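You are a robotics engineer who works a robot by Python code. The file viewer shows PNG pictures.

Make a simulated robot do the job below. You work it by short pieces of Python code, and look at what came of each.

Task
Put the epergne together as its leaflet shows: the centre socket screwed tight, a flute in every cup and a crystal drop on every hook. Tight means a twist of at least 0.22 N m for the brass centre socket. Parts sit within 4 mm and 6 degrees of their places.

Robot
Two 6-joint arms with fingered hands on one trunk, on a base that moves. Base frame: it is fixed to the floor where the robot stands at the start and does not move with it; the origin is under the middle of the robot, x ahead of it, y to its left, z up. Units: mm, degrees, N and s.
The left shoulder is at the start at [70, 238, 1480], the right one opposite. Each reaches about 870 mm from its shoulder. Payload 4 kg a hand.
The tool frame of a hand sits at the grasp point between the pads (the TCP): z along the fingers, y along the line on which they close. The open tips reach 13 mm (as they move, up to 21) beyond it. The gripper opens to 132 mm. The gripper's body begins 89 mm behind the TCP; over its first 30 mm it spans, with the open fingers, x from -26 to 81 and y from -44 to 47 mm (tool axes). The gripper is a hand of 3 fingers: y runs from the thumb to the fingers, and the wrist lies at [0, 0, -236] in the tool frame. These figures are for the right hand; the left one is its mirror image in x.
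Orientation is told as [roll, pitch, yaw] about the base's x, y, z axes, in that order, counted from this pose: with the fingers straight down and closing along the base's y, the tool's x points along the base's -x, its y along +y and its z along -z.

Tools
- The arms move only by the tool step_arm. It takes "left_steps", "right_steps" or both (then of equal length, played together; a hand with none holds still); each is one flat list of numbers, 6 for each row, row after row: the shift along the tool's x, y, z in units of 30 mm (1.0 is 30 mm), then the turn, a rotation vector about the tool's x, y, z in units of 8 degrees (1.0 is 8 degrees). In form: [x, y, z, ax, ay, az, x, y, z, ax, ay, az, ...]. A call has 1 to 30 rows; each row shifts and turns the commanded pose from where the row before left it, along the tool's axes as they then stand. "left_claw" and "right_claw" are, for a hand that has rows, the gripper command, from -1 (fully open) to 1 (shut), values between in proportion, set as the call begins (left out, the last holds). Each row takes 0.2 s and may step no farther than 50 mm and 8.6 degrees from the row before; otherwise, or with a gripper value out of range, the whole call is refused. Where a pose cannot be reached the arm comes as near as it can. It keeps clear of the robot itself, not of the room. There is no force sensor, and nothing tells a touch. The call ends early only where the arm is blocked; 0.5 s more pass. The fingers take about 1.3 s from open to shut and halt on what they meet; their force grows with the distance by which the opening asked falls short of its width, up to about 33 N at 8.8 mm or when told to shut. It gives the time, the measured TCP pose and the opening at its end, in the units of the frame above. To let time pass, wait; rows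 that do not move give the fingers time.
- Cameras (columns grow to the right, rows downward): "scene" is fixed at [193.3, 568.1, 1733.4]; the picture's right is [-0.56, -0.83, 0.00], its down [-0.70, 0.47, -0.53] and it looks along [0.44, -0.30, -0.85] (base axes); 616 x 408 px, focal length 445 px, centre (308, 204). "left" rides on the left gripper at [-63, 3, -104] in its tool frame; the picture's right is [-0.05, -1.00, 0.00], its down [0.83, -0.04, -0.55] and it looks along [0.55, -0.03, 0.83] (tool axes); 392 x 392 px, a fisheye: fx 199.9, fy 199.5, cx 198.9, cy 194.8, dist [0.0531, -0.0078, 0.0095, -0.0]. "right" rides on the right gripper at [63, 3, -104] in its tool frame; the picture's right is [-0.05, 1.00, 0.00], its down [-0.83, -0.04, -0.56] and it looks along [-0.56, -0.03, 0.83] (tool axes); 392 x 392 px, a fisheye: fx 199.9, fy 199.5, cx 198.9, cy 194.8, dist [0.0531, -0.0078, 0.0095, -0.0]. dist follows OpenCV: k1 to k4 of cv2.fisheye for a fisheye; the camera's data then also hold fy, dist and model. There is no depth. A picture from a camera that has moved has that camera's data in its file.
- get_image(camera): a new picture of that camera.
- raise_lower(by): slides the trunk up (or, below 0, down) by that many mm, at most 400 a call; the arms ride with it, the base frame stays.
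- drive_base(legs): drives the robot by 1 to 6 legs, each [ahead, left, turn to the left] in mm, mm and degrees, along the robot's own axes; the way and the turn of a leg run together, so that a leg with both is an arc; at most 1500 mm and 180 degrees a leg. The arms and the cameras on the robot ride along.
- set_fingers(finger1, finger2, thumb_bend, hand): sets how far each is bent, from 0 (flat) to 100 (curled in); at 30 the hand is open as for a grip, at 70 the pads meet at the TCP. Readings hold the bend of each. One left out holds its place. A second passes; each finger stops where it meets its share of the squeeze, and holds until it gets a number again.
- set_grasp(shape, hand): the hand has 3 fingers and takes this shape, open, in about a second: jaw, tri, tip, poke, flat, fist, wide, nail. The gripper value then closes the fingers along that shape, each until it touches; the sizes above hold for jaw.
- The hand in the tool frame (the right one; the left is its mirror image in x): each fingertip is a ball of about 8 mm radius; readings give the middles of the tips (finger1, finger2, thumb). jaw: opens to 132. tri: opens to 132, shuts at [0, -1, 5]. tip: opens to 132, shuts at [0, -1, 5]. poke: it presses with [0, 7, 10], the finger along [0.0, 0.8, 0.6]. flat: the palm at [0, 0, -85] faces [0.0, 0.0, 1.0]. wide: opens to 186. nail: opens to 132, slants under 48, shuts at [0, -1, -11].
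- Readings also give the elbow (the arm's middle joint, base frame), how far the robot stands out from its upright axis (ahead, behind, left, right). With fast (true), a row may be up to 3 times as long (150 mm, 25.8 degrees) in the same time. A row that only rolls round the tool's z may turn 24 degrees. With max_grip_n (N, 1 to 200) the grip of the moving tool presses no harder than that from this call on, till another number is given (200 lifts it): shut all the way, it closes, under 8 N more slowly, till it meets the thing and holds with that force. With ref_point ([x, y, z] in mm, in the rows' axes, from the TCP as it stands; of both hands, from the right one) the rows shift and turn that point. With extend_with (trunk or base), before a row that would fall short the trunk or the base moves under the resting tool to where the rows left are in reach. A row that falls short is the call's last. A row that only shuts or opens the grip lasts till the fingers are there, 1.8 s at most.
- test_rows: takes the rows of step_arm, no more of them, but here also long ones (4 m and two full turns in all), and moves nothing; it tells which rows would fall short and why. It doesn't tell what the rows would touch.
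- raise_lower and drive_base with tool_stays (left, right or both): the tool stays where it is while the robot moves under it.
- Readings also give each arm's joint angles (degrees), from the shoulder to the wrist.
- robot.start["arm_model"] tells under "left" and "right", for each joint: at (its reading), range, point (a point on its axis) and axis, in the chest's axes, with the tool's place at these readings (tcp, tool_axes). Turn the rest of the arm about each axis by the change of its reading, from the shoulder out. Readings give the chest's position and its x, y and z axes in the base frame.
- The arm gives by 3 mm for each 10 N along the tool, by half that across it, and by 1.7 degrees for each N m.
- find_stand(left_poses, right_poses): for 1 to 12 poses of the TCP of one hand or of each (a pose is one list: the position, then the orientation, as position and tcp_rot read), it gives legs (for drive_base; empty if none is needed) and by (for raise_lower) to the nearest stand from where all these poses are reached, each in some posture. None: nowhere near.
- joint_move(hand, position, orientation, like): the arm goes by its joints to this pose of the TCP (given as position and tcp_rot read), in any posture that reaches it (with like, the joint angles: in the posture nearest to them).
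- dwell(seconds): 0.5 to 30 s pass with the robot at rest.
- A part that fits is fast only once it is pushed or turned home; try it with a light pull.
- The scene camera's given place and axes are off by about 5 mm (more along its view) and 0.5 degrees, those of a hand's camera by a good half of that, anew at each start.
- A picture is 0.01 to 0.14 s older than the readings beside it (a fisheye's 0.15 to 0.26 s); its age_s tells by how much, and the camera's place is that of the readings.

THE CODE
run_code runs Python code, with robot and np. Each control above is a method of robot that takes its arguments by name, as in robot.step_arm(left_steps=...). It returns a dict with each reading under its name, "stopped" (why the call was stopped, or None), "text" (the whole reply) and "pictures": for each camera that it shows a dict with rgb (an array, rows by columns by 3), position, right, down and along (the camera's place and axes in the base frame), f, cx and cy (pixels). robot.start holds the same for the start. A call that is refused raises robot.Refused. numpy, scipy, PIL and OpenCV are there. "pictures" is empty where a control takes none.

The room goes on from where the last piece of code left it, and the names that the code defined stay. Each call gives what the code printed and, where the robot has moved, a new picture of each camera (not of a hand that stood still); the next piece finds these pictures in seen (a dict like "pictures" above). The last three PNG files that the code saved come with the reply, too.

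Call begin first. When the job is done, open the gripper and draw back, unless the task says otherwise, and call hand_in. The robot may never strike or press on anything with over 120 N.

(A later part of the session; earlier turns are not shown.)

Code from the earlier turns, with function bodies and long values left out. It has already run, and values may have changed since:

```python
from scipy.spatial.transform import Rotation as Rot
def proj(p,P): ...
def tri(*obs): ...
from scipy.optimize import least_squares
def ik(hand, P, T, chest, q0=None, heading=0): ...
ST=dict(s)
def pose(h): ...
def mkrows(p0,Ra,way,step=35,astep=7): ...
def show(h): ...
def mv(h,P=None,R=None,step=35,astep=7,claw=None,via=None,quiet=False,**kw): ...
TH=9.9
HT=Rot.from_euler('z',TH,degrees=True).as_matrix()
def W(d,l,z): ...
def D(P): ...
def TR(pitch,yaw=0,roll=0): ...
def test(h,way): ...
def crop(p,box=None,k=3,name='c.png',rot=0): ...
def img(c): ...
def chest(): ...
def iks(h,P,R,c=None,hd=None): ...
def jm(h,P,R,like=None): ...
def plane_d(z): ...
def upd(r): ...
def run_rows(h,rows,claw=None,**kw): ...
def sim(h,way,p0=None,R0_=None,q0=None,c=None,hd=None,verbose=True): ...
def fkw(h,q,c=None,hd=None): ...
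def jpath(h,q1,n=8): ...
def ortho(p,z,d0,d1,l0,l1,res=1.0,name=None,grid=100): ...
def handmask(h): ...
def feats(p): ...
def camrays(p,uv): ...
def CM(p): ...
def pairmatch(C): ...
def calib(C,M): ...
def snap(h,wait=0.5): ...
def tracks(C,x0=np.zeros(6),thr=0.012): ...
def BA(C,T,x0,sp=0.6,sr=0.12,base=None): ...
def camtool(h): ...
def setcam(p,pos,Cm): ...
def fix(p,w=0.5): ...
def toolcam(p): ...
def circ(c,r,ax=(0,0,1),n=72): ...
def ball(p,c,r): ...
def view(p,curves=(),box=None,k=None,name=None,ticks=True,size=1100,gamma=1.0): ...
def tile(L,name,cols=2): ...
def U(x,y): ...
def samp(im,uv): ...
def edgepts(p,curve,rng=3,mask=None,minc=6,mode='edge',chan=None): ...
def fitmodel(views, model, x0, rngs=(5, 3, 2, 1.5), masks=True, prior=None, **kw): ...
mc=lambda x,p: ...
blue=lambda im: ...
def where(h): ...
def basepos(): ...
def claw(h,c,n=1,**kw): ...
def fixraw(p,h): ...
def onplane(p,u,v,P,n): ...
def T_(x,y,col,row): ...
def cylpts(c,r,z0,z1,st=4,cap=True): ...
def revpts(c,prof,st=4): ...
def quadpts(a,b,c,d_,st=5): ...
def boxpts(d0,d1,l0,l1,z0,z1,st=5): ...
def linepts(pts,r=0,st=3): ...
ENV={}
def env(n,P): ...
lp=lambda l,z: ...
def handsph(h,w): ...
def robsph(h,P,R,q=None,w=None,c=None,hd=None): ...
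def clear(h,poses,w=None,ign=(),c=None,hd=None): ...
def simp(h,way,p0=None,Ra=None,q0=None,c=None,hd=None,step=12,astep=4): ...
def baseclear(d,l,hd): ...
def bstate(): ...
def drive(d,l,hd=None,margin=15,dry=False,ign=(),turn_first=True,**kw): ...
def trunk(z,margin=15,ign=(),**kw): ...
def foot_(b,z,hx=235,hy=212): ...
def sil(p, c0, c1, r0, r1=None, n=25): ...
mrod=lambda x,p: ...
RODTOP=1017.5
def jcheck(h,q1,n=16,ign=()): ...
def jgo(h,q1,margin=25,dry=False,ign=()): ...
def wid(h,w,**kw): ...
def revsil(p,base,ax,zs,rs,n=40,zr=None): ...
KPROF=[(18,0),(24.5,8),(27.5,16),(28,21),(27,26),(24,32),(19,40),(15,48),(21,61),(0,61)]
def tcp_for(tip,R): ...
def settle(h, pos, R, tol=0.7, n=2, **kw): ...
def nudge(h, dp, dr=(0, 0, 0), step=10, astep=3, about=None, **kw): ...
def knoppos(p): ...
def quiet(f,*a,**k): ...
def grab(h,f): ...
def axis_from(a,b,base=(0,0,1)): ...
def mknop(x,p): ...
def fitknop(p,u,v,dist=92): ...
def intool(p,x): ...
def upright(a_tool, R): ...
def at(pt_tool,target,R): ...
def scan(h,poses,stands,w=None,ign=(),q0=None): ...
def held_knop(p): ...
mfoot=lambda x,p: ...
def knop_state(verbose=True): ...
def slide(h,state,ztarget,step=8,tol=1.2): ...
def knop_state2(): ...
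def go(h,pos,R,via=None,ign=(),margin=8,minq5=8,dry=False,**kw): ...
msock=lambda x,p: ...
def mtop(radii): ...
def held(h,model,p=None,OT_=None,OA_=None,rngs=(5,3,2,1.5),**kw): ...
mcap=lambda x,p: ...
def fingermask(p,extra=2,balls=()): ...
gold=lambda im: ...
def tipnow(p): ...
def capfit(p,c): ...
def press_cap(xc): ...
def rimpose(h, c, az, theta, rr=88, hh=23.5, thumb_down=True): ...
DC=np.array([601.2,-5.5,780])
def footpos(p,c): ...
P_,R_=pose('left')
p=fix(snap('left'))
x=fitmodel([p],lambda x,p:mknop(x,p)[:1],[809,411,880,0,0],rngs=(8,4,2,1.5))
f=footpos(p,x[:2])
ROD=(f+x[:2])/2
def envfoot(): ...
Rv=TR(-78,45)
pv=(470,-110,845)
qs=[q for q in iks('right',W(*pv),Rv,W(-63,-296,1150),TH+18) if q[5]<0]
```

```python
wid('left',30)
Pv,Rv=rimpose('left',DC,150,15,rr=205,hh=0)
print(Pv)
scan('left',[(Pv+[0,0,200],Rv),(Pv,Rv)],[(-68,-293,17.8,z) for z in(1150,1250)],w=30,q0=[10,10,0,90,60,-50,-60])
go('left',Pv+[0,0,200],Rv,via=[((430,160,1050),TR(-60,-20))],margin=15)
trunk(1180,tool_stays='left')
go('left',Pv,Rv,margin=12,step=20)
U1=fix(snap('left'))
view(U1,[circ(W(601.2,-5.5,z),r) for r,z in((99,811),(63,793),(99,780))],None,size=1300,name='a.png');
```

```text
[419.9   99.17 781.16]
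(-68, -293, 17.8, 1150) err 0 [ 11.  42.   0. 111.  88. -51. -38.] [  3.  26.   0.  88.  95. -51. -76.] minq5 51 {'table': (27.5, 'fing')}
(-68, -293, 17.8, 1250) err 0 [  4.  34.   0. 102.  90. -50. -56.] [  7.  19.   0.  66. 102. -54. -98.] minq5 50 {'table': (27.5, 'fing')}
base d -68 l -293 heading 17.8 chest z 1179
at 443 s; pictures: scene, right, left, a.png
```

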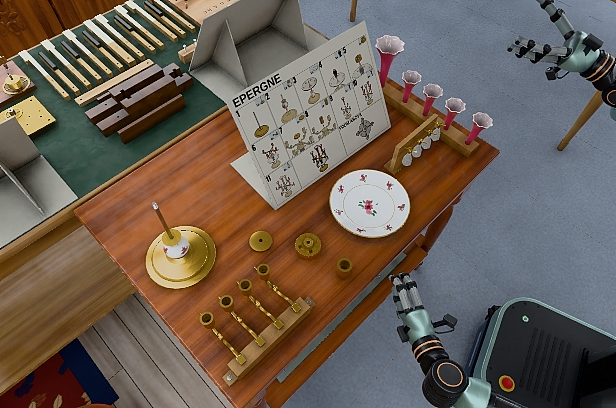

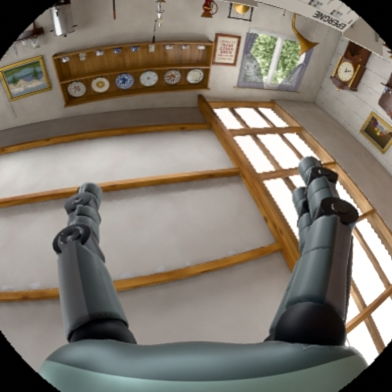

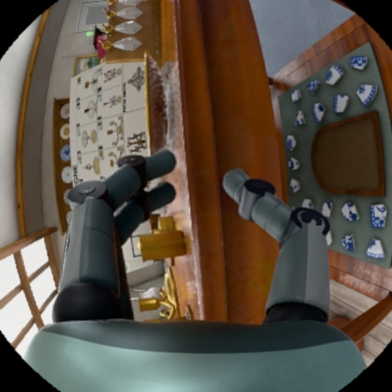

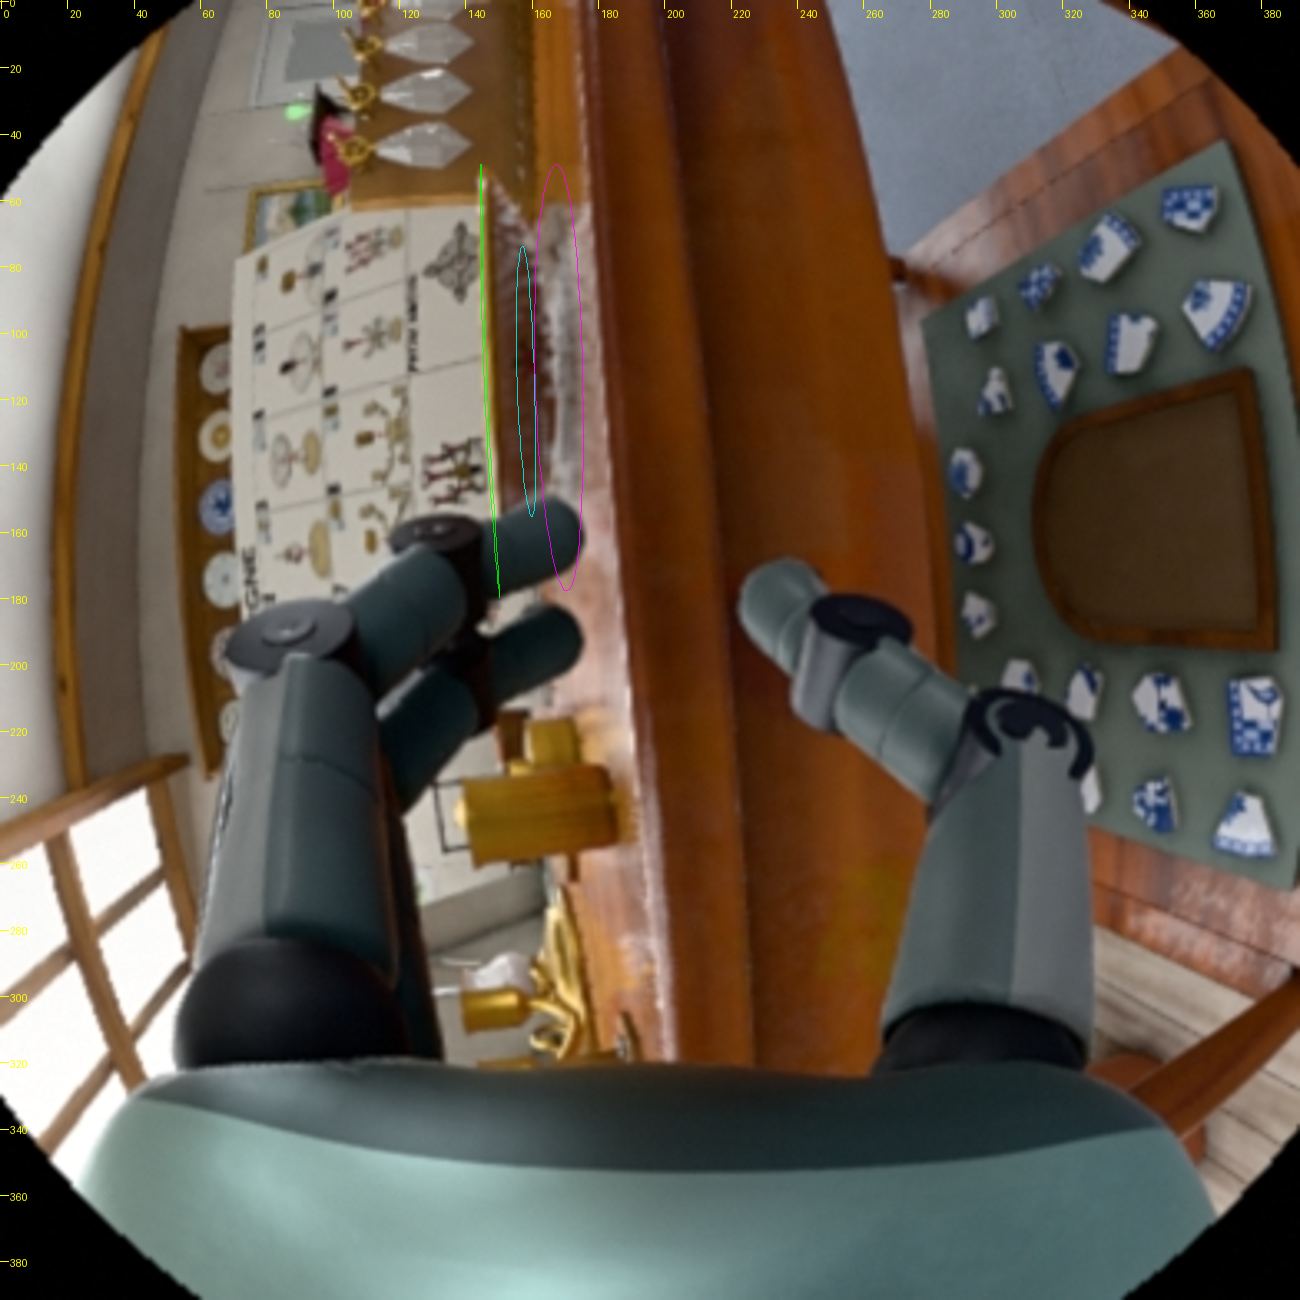

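```python
nudge('left',(10,-75,-8),step=15)
U2=fix(snap('left'))
def sideprof(p,c,prof):
    v=D(p['position'])-np.array(c); s_=np.array([-v[1],v[0],0])/np.hypot(v[0],v[1])
    return [np.array([W(*(np.array(c)+sg*r*s_+[0,0,z])) for r,z in prof]) for sg in(1,-1)]
prof=[(0,0),(40,1),(63,8.5),(100,27),(100,31)]
I=view(U2,sideprof(U2,DC,prof),(120,50,200,230),k=8,ticks=False,gamma=0.7).rotate(-90,expand=True)
I2=view(U1,sideprof(U1,DC,prof),(120,30,200,210),k=8,ticks=False,gamma=0.7).rotate(-90,expand=True)
tile([I,I2],'a.png',1)
```

```text
at 446 s; pictures: scene, left, a.png
```

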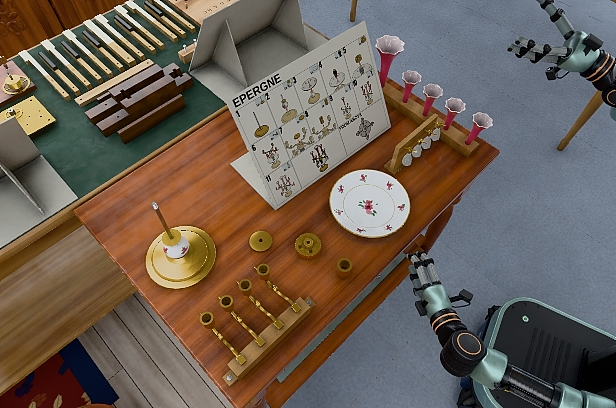

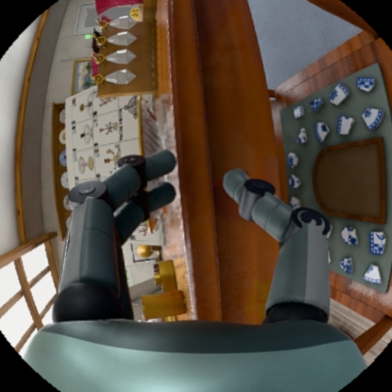

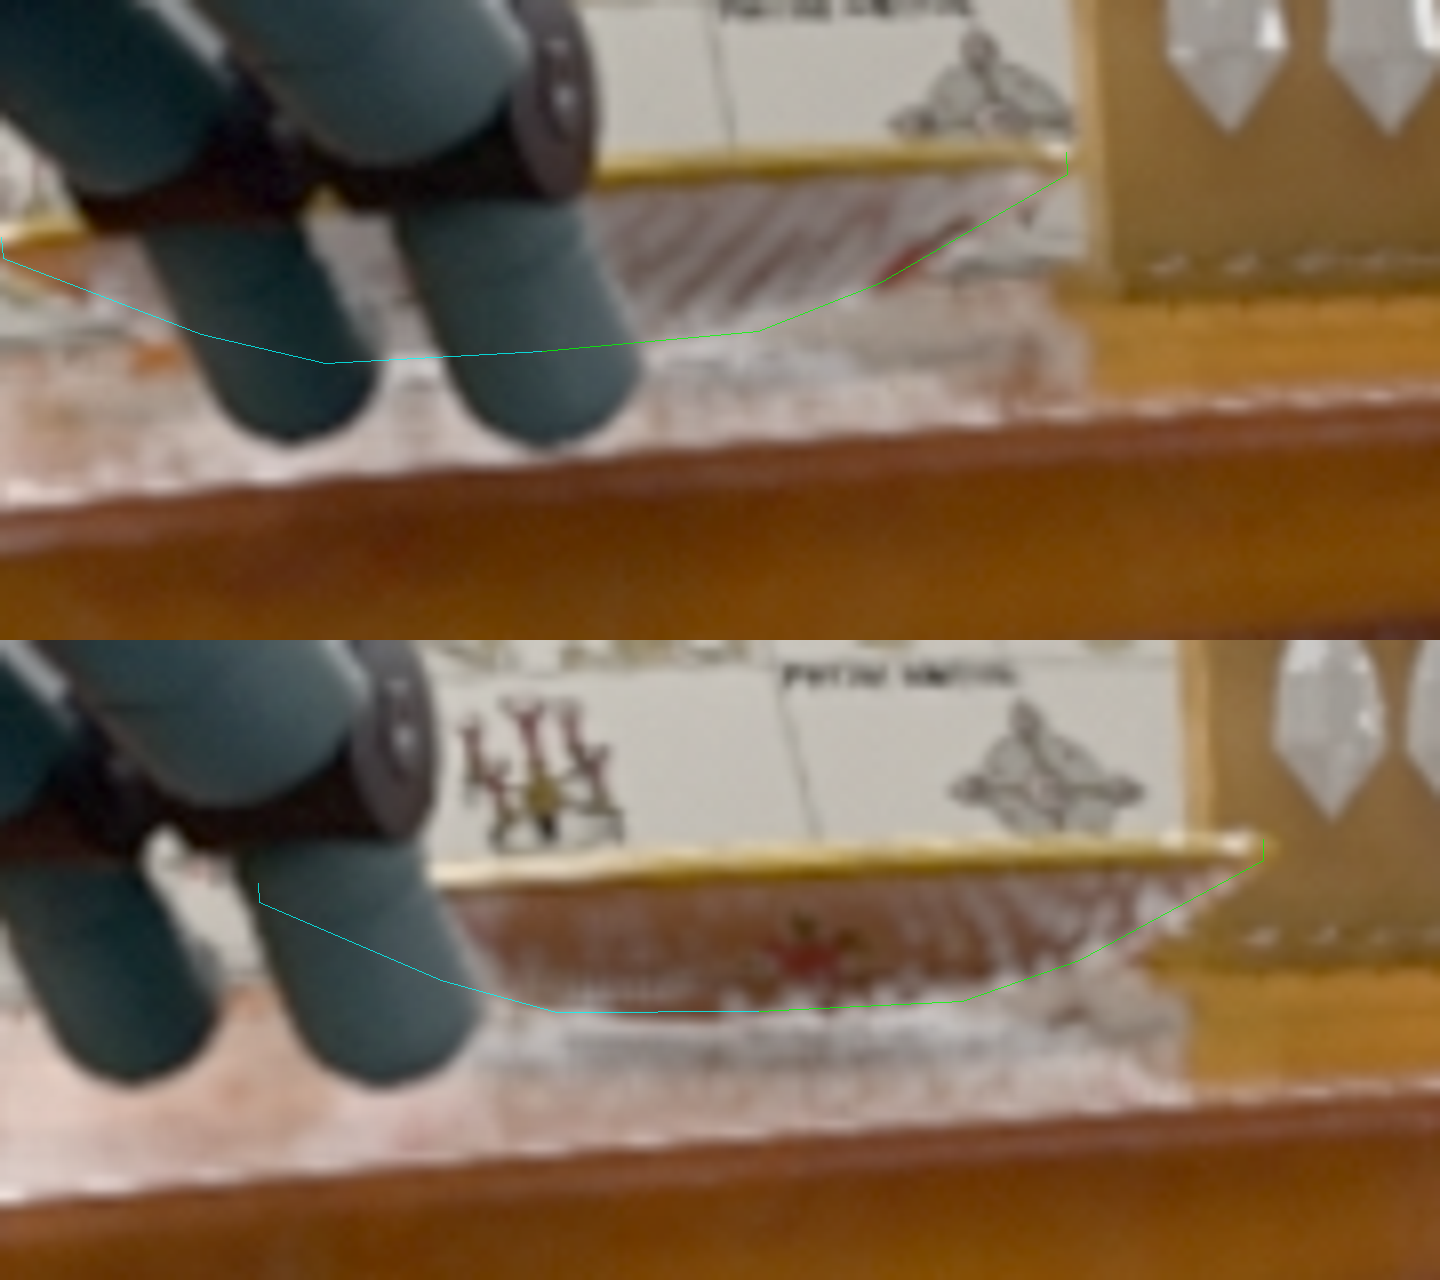

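```python
def rim2(c,az,skew,theta=40,rr=88,out=0,up=0):
    u=np.array([np.cos(np.radians(az)),np.sin(np.radians(az)),0]); t=np.radians(theta); s27=np.radians(27)
    z=-u*np.cos(t)-np.array([0,0,1])*np.sin(t); y=-u*np.sin(t)+np.array([0,0,1])*np.cos(t)
    n=-u*np.sin(s27)+np.array([0,0,1])*np.cos(s27); S=Rot.from_rotvec(n*np.radians(skew)).as_matrix()
    Rm=S@np.stack([np.cross(y,z),y,z],1); sl=S@(u*np.cos(s27)+np.array([0,0,1])*np.sin(s27))
    tip=np.array(c,float)+u*rr+[0,0,24+(rr-88)*0.51]+sl*out+[0,0,up]
    return tip-Rm[:,2]*4.5,HT@Rm
GA={'left':(121,8),'right':(257,-8)}
for h in GA:
    print(h,clear(h,[(W(*rim2(DC,*GA[h],out=o,up=u_)[0]),rim2(DC,*GA[h])[1],None) for o,u_ in((0,0),(15,0),(35,0),(35,30),(35,60),(35,100))],w=14,ign=('dish',)))
    scan(h,[rim2(DC,*GA[h],out=35,up=100),rim2(DC,*GA[h])],[(-68,-293,17.8,1180)],w=14,ign=('dish',),q0=[30,0,0,70,46,-60,-60])
```

```text
left {'table': (3.6, 'fing', 0), 'socket': (6.3, 'fing', 2)}
(-68, -293, 17.8, 1180) err 0 [ 46.  14.   0.  64.  58. -91. -68.] [ 45.   9.   0.  45.  55. -78. -83.] minq5 78 {'table': (3.6, 'fing'), 'socket': (9.2, 'hand')}
right {'table': (3.3, 'fing', 0), 'drop3': (14.2, 'fing', 0), 'drop2': (20.6, 'hand', 0), 'drop1': (24.3, 'hand', 0), 'flute0': (33.4, 'hand', 2), 'droprack': (34.3, 'fing', 0), 'drop0': (43.7, 'hand', 2)}
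(-68, -293, 17.8, 1180) err 0 [ 31. -12.   0.  92.  24. -86. -45.] [ 28. -12.   0.  74.  26. -67. -54.] minq5 67 {'table': (3.3, 'fing'), 'drop3': (14.2, 'fing'), 'drop2': (20.6, 'hand'), 'drop1': (24.3, 'hand'), 'droprack': (34.3, 'fing'), 'flute0': (36.2, 'hand')}
at 446 s; pictures: none, as the robot has not moved
```

```python
GA={'left':(124,8),'right':(257,-8)}
go('left',D(pose('left')[0])+[0,30,170],pose('left')[1],margin=10,step=20)
wid('left',15,max_grip_n=33)
P_,R_=rim2(DC,*GA['left'],out=35,up=100); go('left',P_,R_,margin=15)
wid('right',15,max_grip_n=33)
P_,R_=rim2(DC,*GA['right'],out=35,up=180)
q,e=ik('right',W(*P_),R_,chest()[0],[31,-12,0,92,24,-86,-45],chest()[1]); print(q,e)
go('right',P_,R_,margin=20)
for h in GA:
    P_,R_=rim2(DC,*GA[h],out=30,up=0); go(h,P_,R_,margin=6,step=15)
VL=fix(snap('left'));VR=fix(snap('right'))
def mdish(x,p):
    ax=W(*axis_from(x[3],x[4])); c=W(*x[:3]); return [circ(c+ax*30.9,97.9,ax,n=160)]
def mring(x,p):
    ax=W(*axis_from(x[3],x[4])); c=W(*x[:3]); return [circ(c+ax*13.1,63.4,ax,n=120)]
def mhole(x):
    ax=W(*axis_from(x[3],x[4])); c=W(*x[:3]); return [circ(c+ax*5.5,4.5,ax,n=20)]
x0=[*DC,0,0]
tile([view(p,mdish(x0,0)+mring(x0,0)+mhole(x0),None,size=780) for p in(VL,VR)],'a.png')
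```

```text
[ 38.85 -12.32   0.    95.63  23.33 -95.7  -38.47] 1.67751122114775e-13
Traceback (most recent call last):
  File "code82", line 9, in <module>
    go('right',P_,R_,margin=20)
    ~~^^^^^^^^^^^^^^^^^^^^^^^^^
  File "code62", line 14, in go
    if E.max()>2 or np.abs(Q[:,5]).min()<minq5 or dq>35 or bad: raise RuntimeError('plan bad: '+msg+' min %s max %s'%(Q.min(0),Q.max(0)))
                                                                ^^^^^^^^^^^^^^^^^^^^^^^^^^^^^^^^^^^^^^^^^^^^^^^^^^^^^^^^^^^^^^^^^^^^^^^^^
RuntimeError: plan bad: err 0.6 minq5 40 dq 5 qend [ 39. -12.   0.  96.  23. -96. -38.] clear {} | right hand would fall short: row 2, 3, 4, 5, 6, 7, 8, 9 (row 2: the arm would meet the robot's body; short by 18.0 mm and 7.0 degrees; another posture of the arm reaches the last pose; with extend_with the robot looks for a place from which the rows are in rea min [  6.37 -23.     0.    95.63  -5.99 -96.58 -97.11] max [ 38.85   4.51   0.   138.72  23.33 -39.81 -38.47]
at 453 s; pictures: scene, right, left
```

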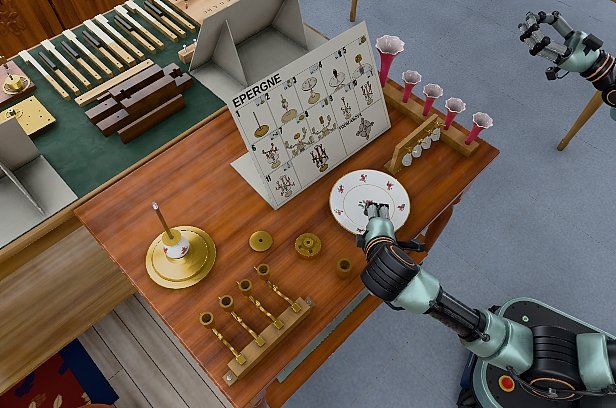

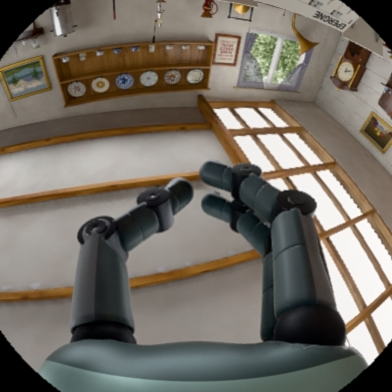

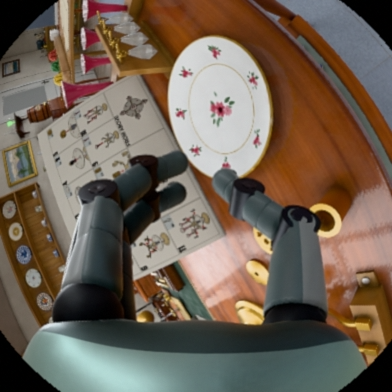

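```python
jgo('right',[42,-4,0,94,25,-95,-40])
P_,R_=rim2(DC,*GA['right'],out=35,up=120); go('right',P_,R_,margin=20)
go('right',*rim2(DC,*GA['right']),via=[rim2(DC,*GA['right'],out=30)],dry=True)
for h in GA:
    P_,R_=rim2(DC,*GA[h],out=30,up=0); go(h,P_,R_,margin=6,step=15)
VL=fix(snap('left'));VR=fix(snap('right'))
def mdish(x,p):
    ax=W(*axis_from(x[3],x[4])); c=W(*x[:3]); return [circ(c+ax*30.9,97.9,ax,n=160)]
def mring(x,p):
    ax=W(*axis_from(x[3],x[4])); c=W(*x[:3]); return [circ(c+ax*13.1,63.4,ax,n=120)]
def mhole(x):
    ax=W(*axis_from(x[3],x[4])); c=W(*x[:3]); return [circ(c+ax*5.5,4.5,ax,n=20)]
x0=[*DC,0,0]
tile([view(p,mdish(x0,0)+mring(x0,0)+mhole(x0),None,size=780) for p in(VL,VR)],'a.png')
```

```text
right dlz [ 612.8 -179.1 1011. ] rpy [ 47.5  -9.5 -23.1] w 14.0 q [41.9, -4.0, 0.0, 94.9, 25.1, -95.6, -39.8]
err 0.0 minq5 68 dq 3 qend [ 28. -12.   0.  75.  25. -68. -54.] clear {'table': (3.3, 'fing', 12), 'dish': (4.1, 'fing', 11), 'drop3': (13.9, 'fing', 11), 'drop2': (20.6, 'hand', 12), 'drop1': (24.3, 'hand', 12), 'flute0': (33.6, 'hand', 9), 'droprack': (34.3, 'fing', 12)}
at 462 s; pictures: scene, right, left, a.png
```

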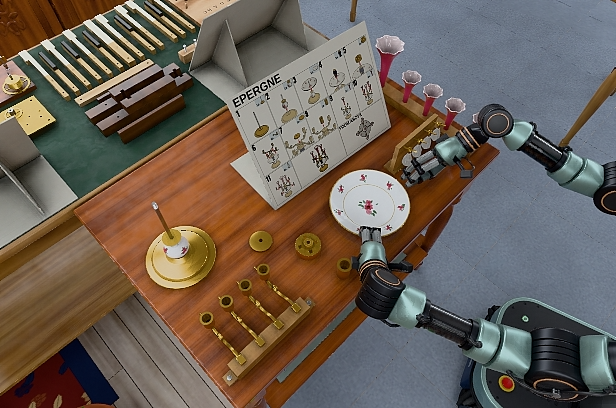

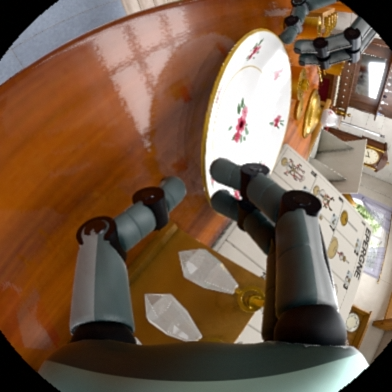

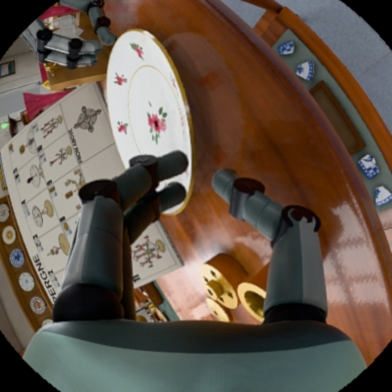

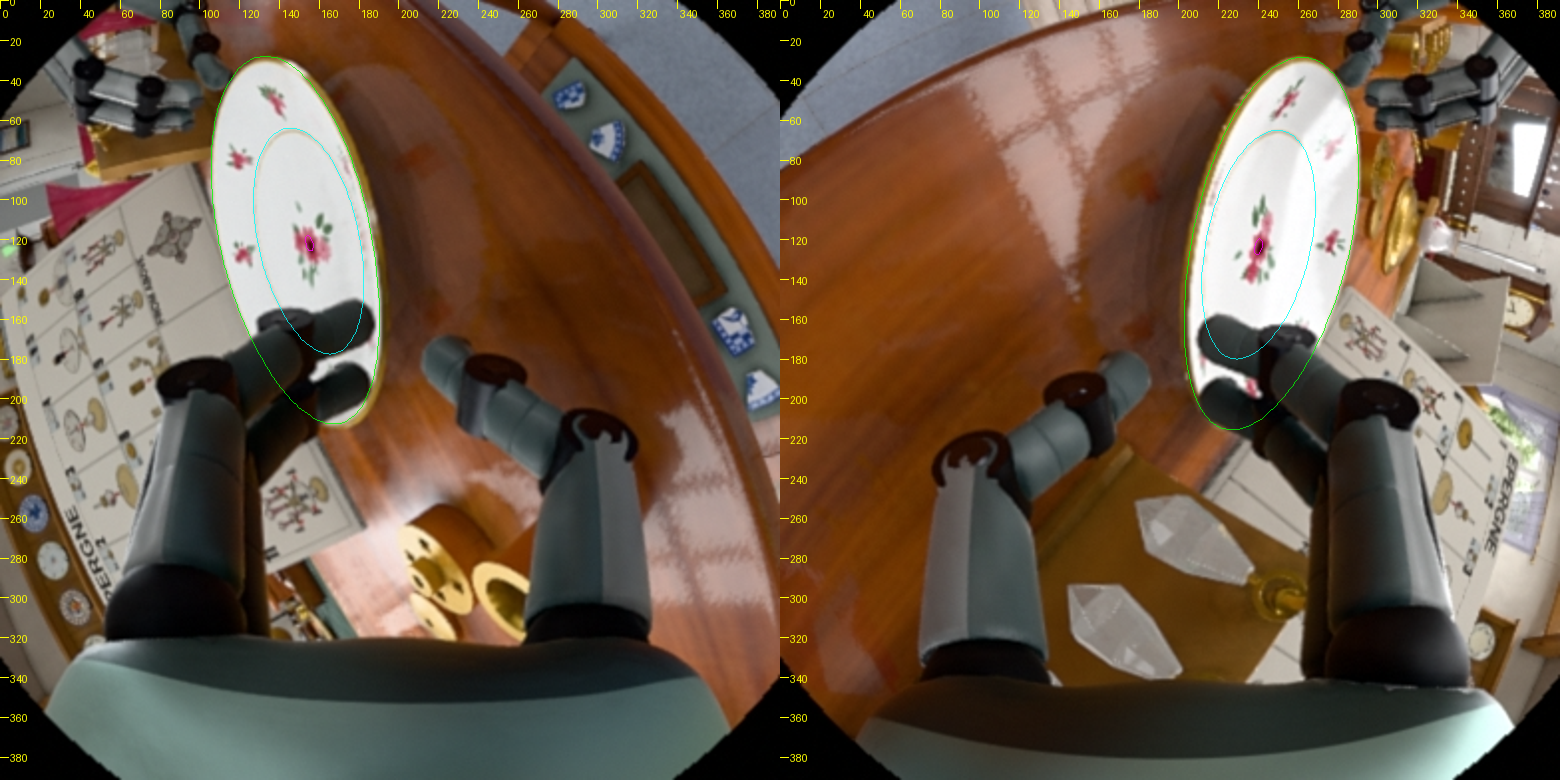

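```python
def fitdish(p,x0,free=5,verbose=True):
    p['mask']=fingermask(p); x0=np.array(x0,float); x=x0.copy()
    for rng in(4,2.5,1.5,1.5):
        A=edgepts(p,mdish(x,p)[0],rng,p['mask'],chan=blue,mode=SGN[0],minc=10)
        B=edgepts(p,mring(x,p)[0],rng+0.5,p['mask'],chan=lambda im:im[...,0]-im[...,2],mode='ridge',minc=5)
        def res(y):
            xx=np.r_[y,x0[free:]]
            return np.r_[((proj(p,mdish(xx,p)[0])-A[0])*A[1]).sum(1)[A[2]],((proj(p,mring(xx,p)[0])-B[0])*B[1]).sum(1)[B[2]]]
        r=least_squares(res,x[:free],loss='cauchy',f_scale=0.3); x=np.r_[r.x,x0[free:]]
    if verbose: print(p['h'],'dish',x,'n',A[2].sum(),B[2].sum(),'med %.2f'%np.median(np.abs(r.fun)))
    return x
for sg in('pos','neg'):
    SGN=[sg]; print(sg); xl=fitdish(VL,x0); xr_=fitdish(VR,x0)
```

```text
pos
left dish [603.03  -4.88 778.88  -0.07  -0.25] n 101 78 med 0.16
right dish [603.22  -2.78 779.59  -0.08   0.19] n 110 82 med 0.19
neg
left dish [601.48  -3.3  779.46  -0.08  -0.15] n 0 75 med 0.08
right dish [602.33  -4.89 780.11  -0.05   0.11] n 2 81 med 0.10
at 462 s; pictures: none, as the robot has not moved
```

```python
SGN=['pos']
DCm=np.array([602,-4.8,779.7])
for h in GA:
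    P_,R_=rim2(DCm,*GA[h],out=30,up=0.5); p=settle(h,P_,R_,n=1)
    P2_,R2_=rim2(DCm,*GA[h],out=0,up=0.5); nudge(h,P2_-D(p['P']),step=4)
VL=fix(snap('left'));VR=fix(snap('right'))
for h,p in(('left',VL),('right',VR)): print(D(p['P'])-rim2(DCm,*GA[h])[0])
xl=fitdish(VL,x0); xr_=fitdish(VR,x0)
tile([view(p,mdish(x,0)+mring(x,0)+mhole(x),(80,0,320,260),size=800) for p,x in((VL,xl),(VR,xr_))],'a.png')
```

```text
[-0.67  0.08  0.51]
[0.18 0.15 0.76]
left dish [601.35  -4.75 778.93  -0.03  -0.12] n 119 81 med 0.20
right dish [601.62  -4.32 780.25  -0.13  -0.03] n 117 81 med 0.19
at 470 s; pictures: scene, right, left, a.png
```

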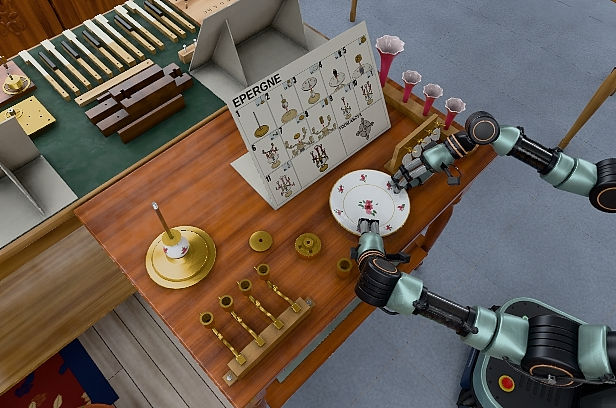

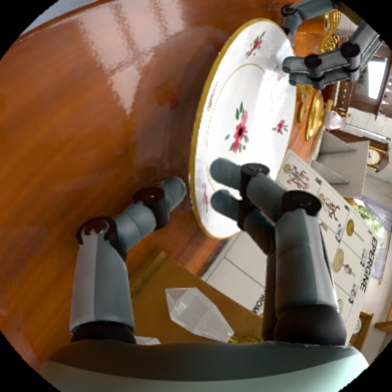

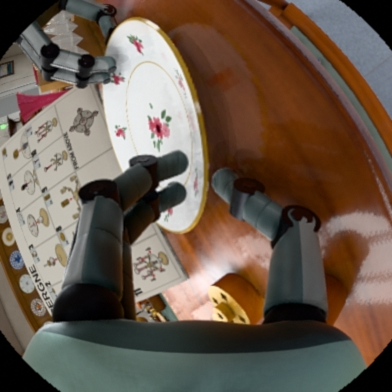

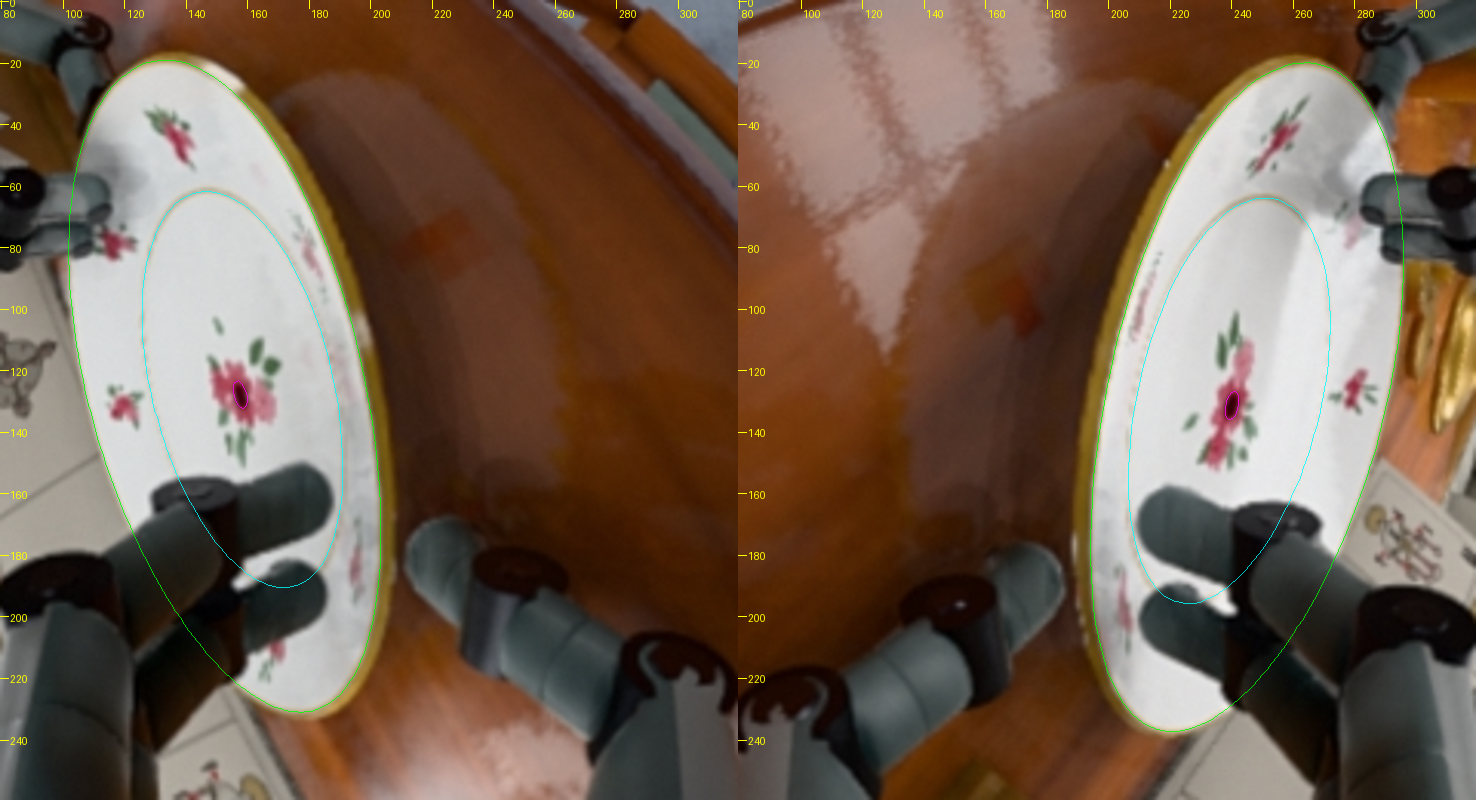

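```python
def claw2(c,**kw):
    return upd(robot.step_arm(left_steps=[0.]*6,right_steps=[0.]*6,left_claw=float(c),right_claw=float(c),**kw))
def nudge2(dp,dr=(0,0,0),about=None,step=8,astep=2,extra=None):
    dR=Rot.from_rotvec(HT@np.radians(dr)).as_matrix(); c=W(*about) if about is not None else np.zeros(3)
    n=int(max(1,np.ceil(np.linalg.norm(dp)/step),np.ceil(np.linalg.norm(dr)/astep))); rows={}
    for h in('left','right'):
        p,R=pose(h); way=[]
        for i in range(1,n+1):
            Ri=Rot.from_rotvec(HT@np.radians(dr)*i/n).as_matrix(); e=W(*extra[h])*i/n if extra and h in extra else 0
            way.append((Ri@(p-c)+c+W(*dp)*i/n+e,Ri@R))
        rows[h]=mkrows(p,R,way,1e3,1e3)
    for i in range(0,n,30):
        r=upd(robot.step_arm(left_steps=[float(x) for x in rows['left'][i:i+30].ravel()],right_steps=[float(x) for x in rows['right'][i:i+30].ravel()]))
        if r['short']: raise RuntimeError('short')
def dishstate(c,draw=False):
    pl=fix(snap('left'));pr=fix(snap('right',0)); a=fitdish(pl,c); b=fitdish(pr,c)
    print('  w',ST['left_width'],ST['right_width'],ST['left_fingertips'],ST['right_fingertips'])
    if draw: tile([view(p,mdish(x,0)+mring(x,0)+mhole(x),(60,0,340,280),size=750) for p,x in((pl,a),(pr,b))],'a.png')
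    return pl,pr,a,b
claw2(1,max_grip_n=22); upd(robot.dwell(seconds=0.5))
pl,pr,a,b=dishstate(x0)
nudge2((0,0,10),step=3)
pl,pr,a,b=dishstate((a+b)/2+[0,0,9,0,0],True)
```

```text
left dish [601.24  -5.32 778.99  -0.41  -0.11] n 108 75 med 0.20
right dish [601.57  -4.37 780.2   -0.49   0.03] n 106 78 med 0.19
  w 1.7 0.9 [[-12.3, 7.4, 4.8], [11.6, 6.7, 5.9], [0.2, -9.9, 4.1]] [[11.7, 7.2, 4.4], [-12.2, 7.4, 5.2], [0.4, -8.3, 3.2]]
left dish [599.48  -6.21 786.52  -4.32  -0.97] n 108 74 med 0.18
right dish [598.39  -6.74 787.78  -3.78  -0.41] n 90 54 med 0.20
  w 1.2 0.5 [[-12.3, 7.4, 4.8], [11.6, 6.7, 5.9], [0.2, -9.9, 4.1]] [[11.7, 7.2, 4.4], [-12.1, 6.3, 5.1], [0.4, -8.3, 3.2]]
at 474 s; pictures: scene, right, left, a.png
```

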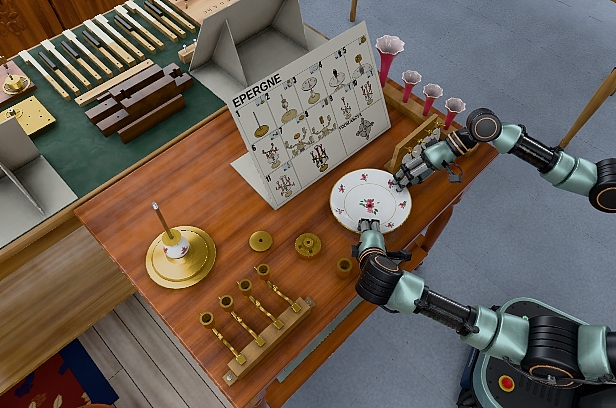

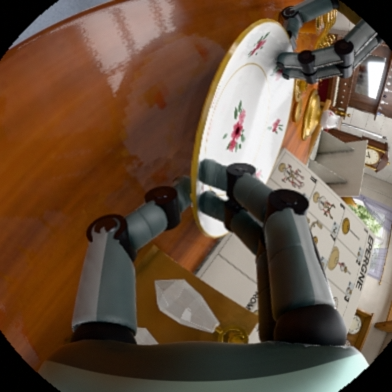

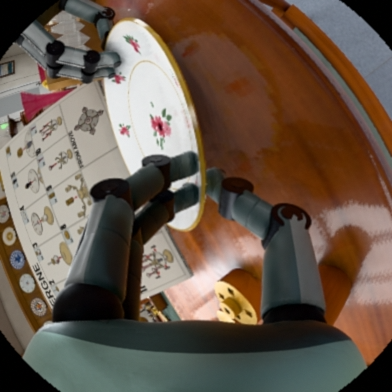

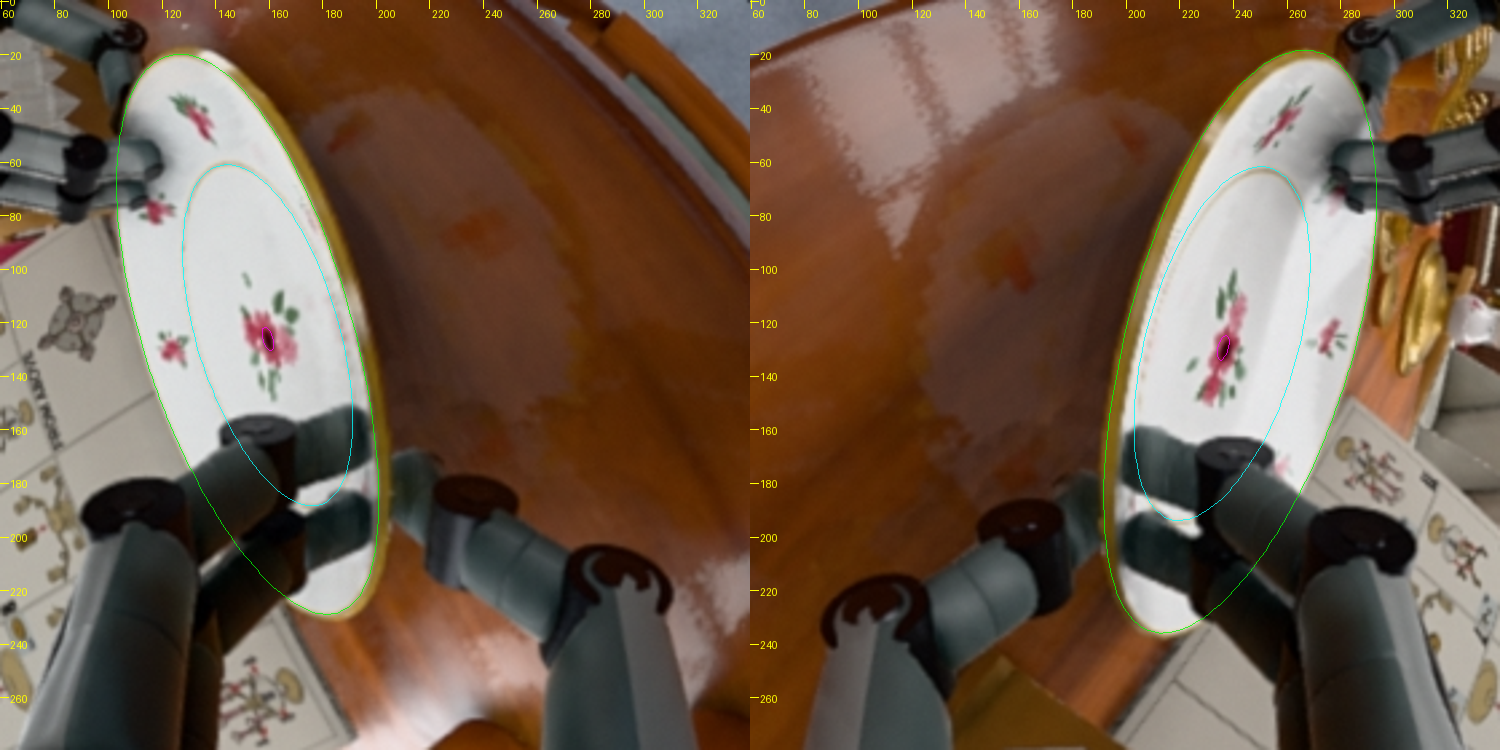

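```python
del ENV['dish']
nudge2((0,0,8),step=4)
pl,pr,a,b=dishstate(a+[0,0,8,0,0])
for i in range(2):
    nudge2((0,0,15),step=15); nudge2((0,0,-15),step=15)
nudge2((-15,0,0),step=15);nudge2((15,0,0),step=15)
upd(robot.dwell(seconds=6))
pl,pr,a,b=dishstate(a,True)
```

```text
left dish [606.07 -21.94 789.3   -4.04  -2.09] n 14 23 med 0.61
right dish [593.29  -7.09 795.93 -10.4   -0.54] n 50 30 med 0.37
  w 1.1 0.3 [[-12.4, 9.1, 4.6], [12.5, 3.1, 4.2], [0.2, -9.9, 4.1]] [[11.4, 7.8, 5.0], [-12.0, 5.2, 4.3], [0.2, -8.7, 4.7]]
!! right hand out of reach, approached as far as the arm can: row 1 (row 1: the arm would meet the robot's body; short by 14.0 mm and 0.0 degrees)
Traceback (most recent call last):
  File "code87", line 7, in <module>
    nudge2((-15,0,0),step=15);nudge2((15,0,0),step=15)
    ~~~~~~^^^^^^^^^^^^^^^^^^^
  File "code86", line 15, in nudge2
    if r['short']: raise RuntimeError('short')
                   ^^^^^^^^^^^^^^^^^^^^^^^^^^^
RuntimeError: short
at 480 s; pictures: scene, right, left
```

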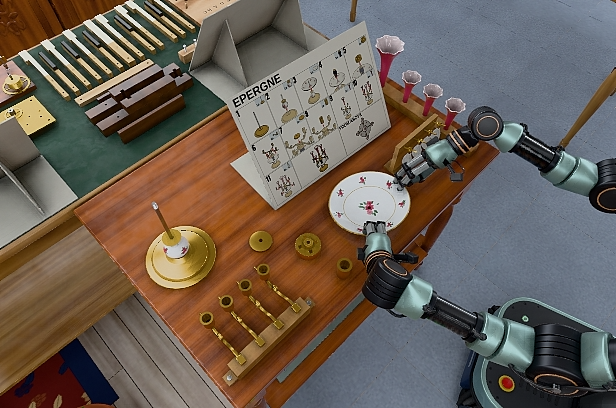

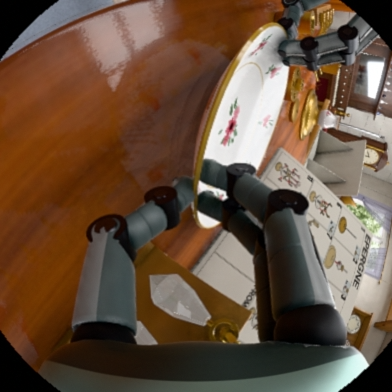

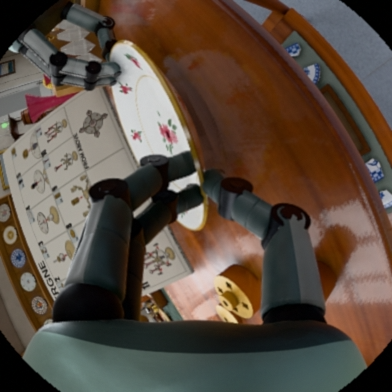

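```python
pl=fix(snap('left'));pr=fix(snap('right',0))
where('left');where('right');print(ST['left_fingertips'],ST['right_fingertips'])
tile([view(p,[],(60,0,340,280),size=800) for p in (pl,pr)],'a.png')
```

```text
left dlz [536.6  70.2 825.1] rpy [  50.3    3.7 -138.7] w 0.9 q [37.1, 10.2, 0.0, 64.0, 54.6, -80.8, -71.9]
right dlz [580.2 -93.7 824.2] rpy [ 50.3  -3.3 -20.2] w 0.3 q [28.1, -12.8, 0.0, 77.8, 24.6, -70.5, -52.1]
[[-12.2, 8.8, 5.3], [12.8, 3.4, 4.4], [0.5, -9.7, 2.6]] [[11.6, 7.3, 5.2], [-11.5, 4.6, 4.9], [0.2, -8.7, 4.7]]
at 480 s; pictures: scene, a.png
```

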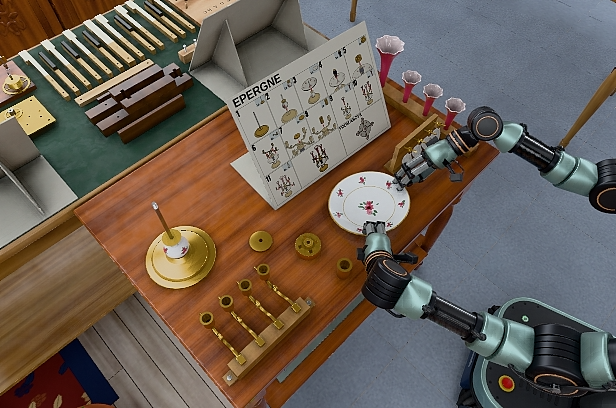

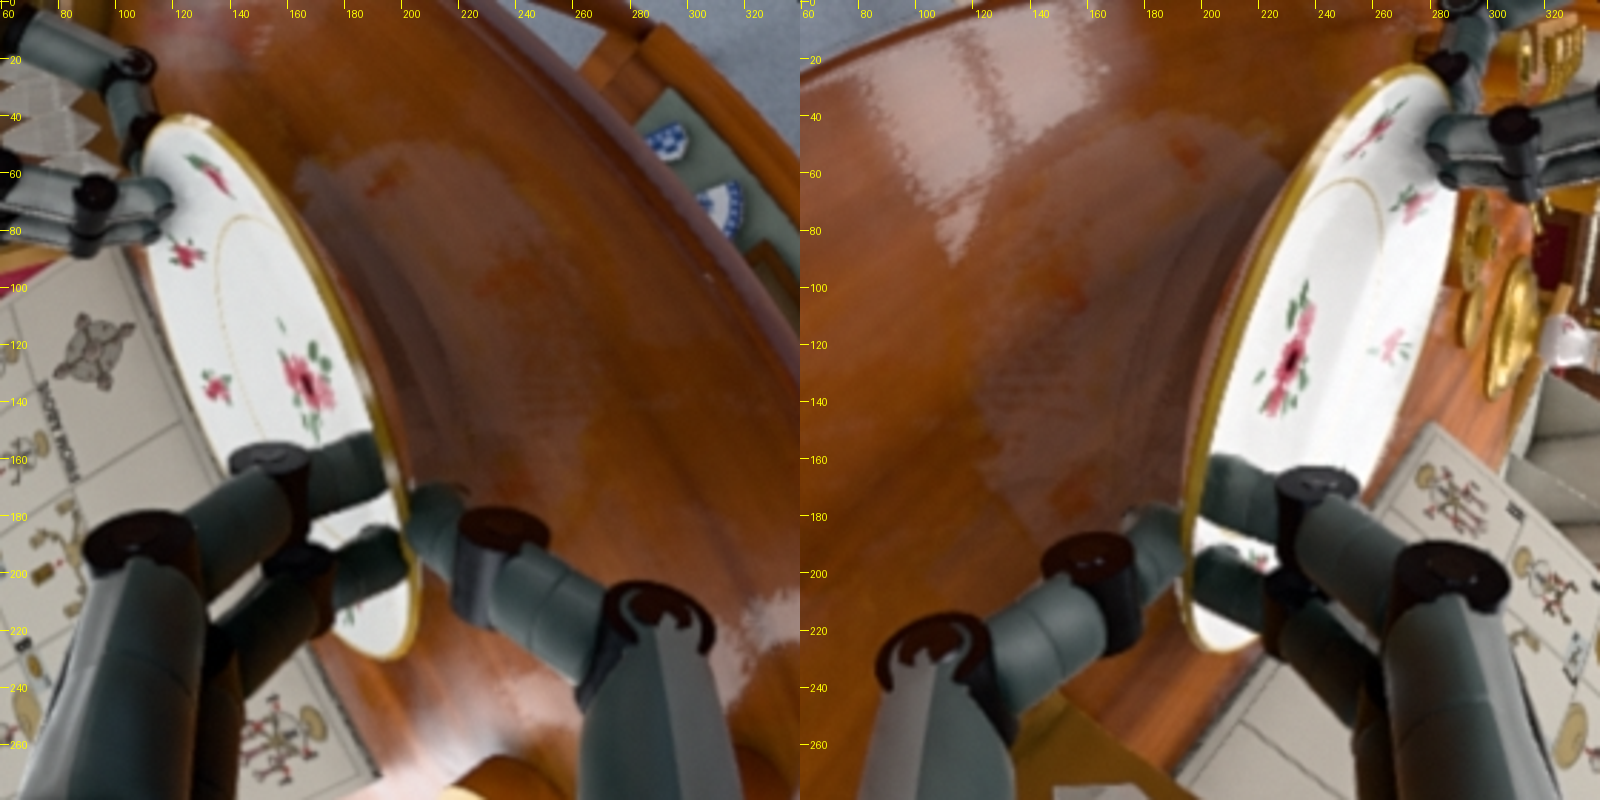

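```python
tl=rim2(DCm,*GA['left'])[0];tr_=rim2(DCm,*GA['right'])[0]
e=tl-D(pl['P']); nudge('left',(e[0],e[1],0),step=4)
pl=fix(snap('left'));pr=fix(snap('right',0))
nudge2((0,0,-17),step=3,extra={'left':tl+[0,0,17.5]-D(pl['P']),'right':np.r_[0,0,(tr_+[0,0,17.5]-D(pr['P']))[2]]})
claw2(1-2*15/132,max_grip_n=33); upd(robot.dwell(seconds=1))
pl,pr,a,b=dishstate(x0,True)
```

```text
left dish [610.15  -4.29 780.11  -0.03  -0.07] n 116 74 med 0.18
right dish [611.81  -3.37 779.2   -0.04  -0.07] n 117 75 med 0.23
  w 13.9 16.6 [[-12.4, 15.6, 5.3], [11.9, 16.1, 5.0], [-0.4, -16.5, 3.7]] [[11.6, 15.9, 5.3], [-11.7, 16.1, 4.9], [0.3, -16.5, 3.8]]
at 487 s; pictures: scene, right, left, a.png
```

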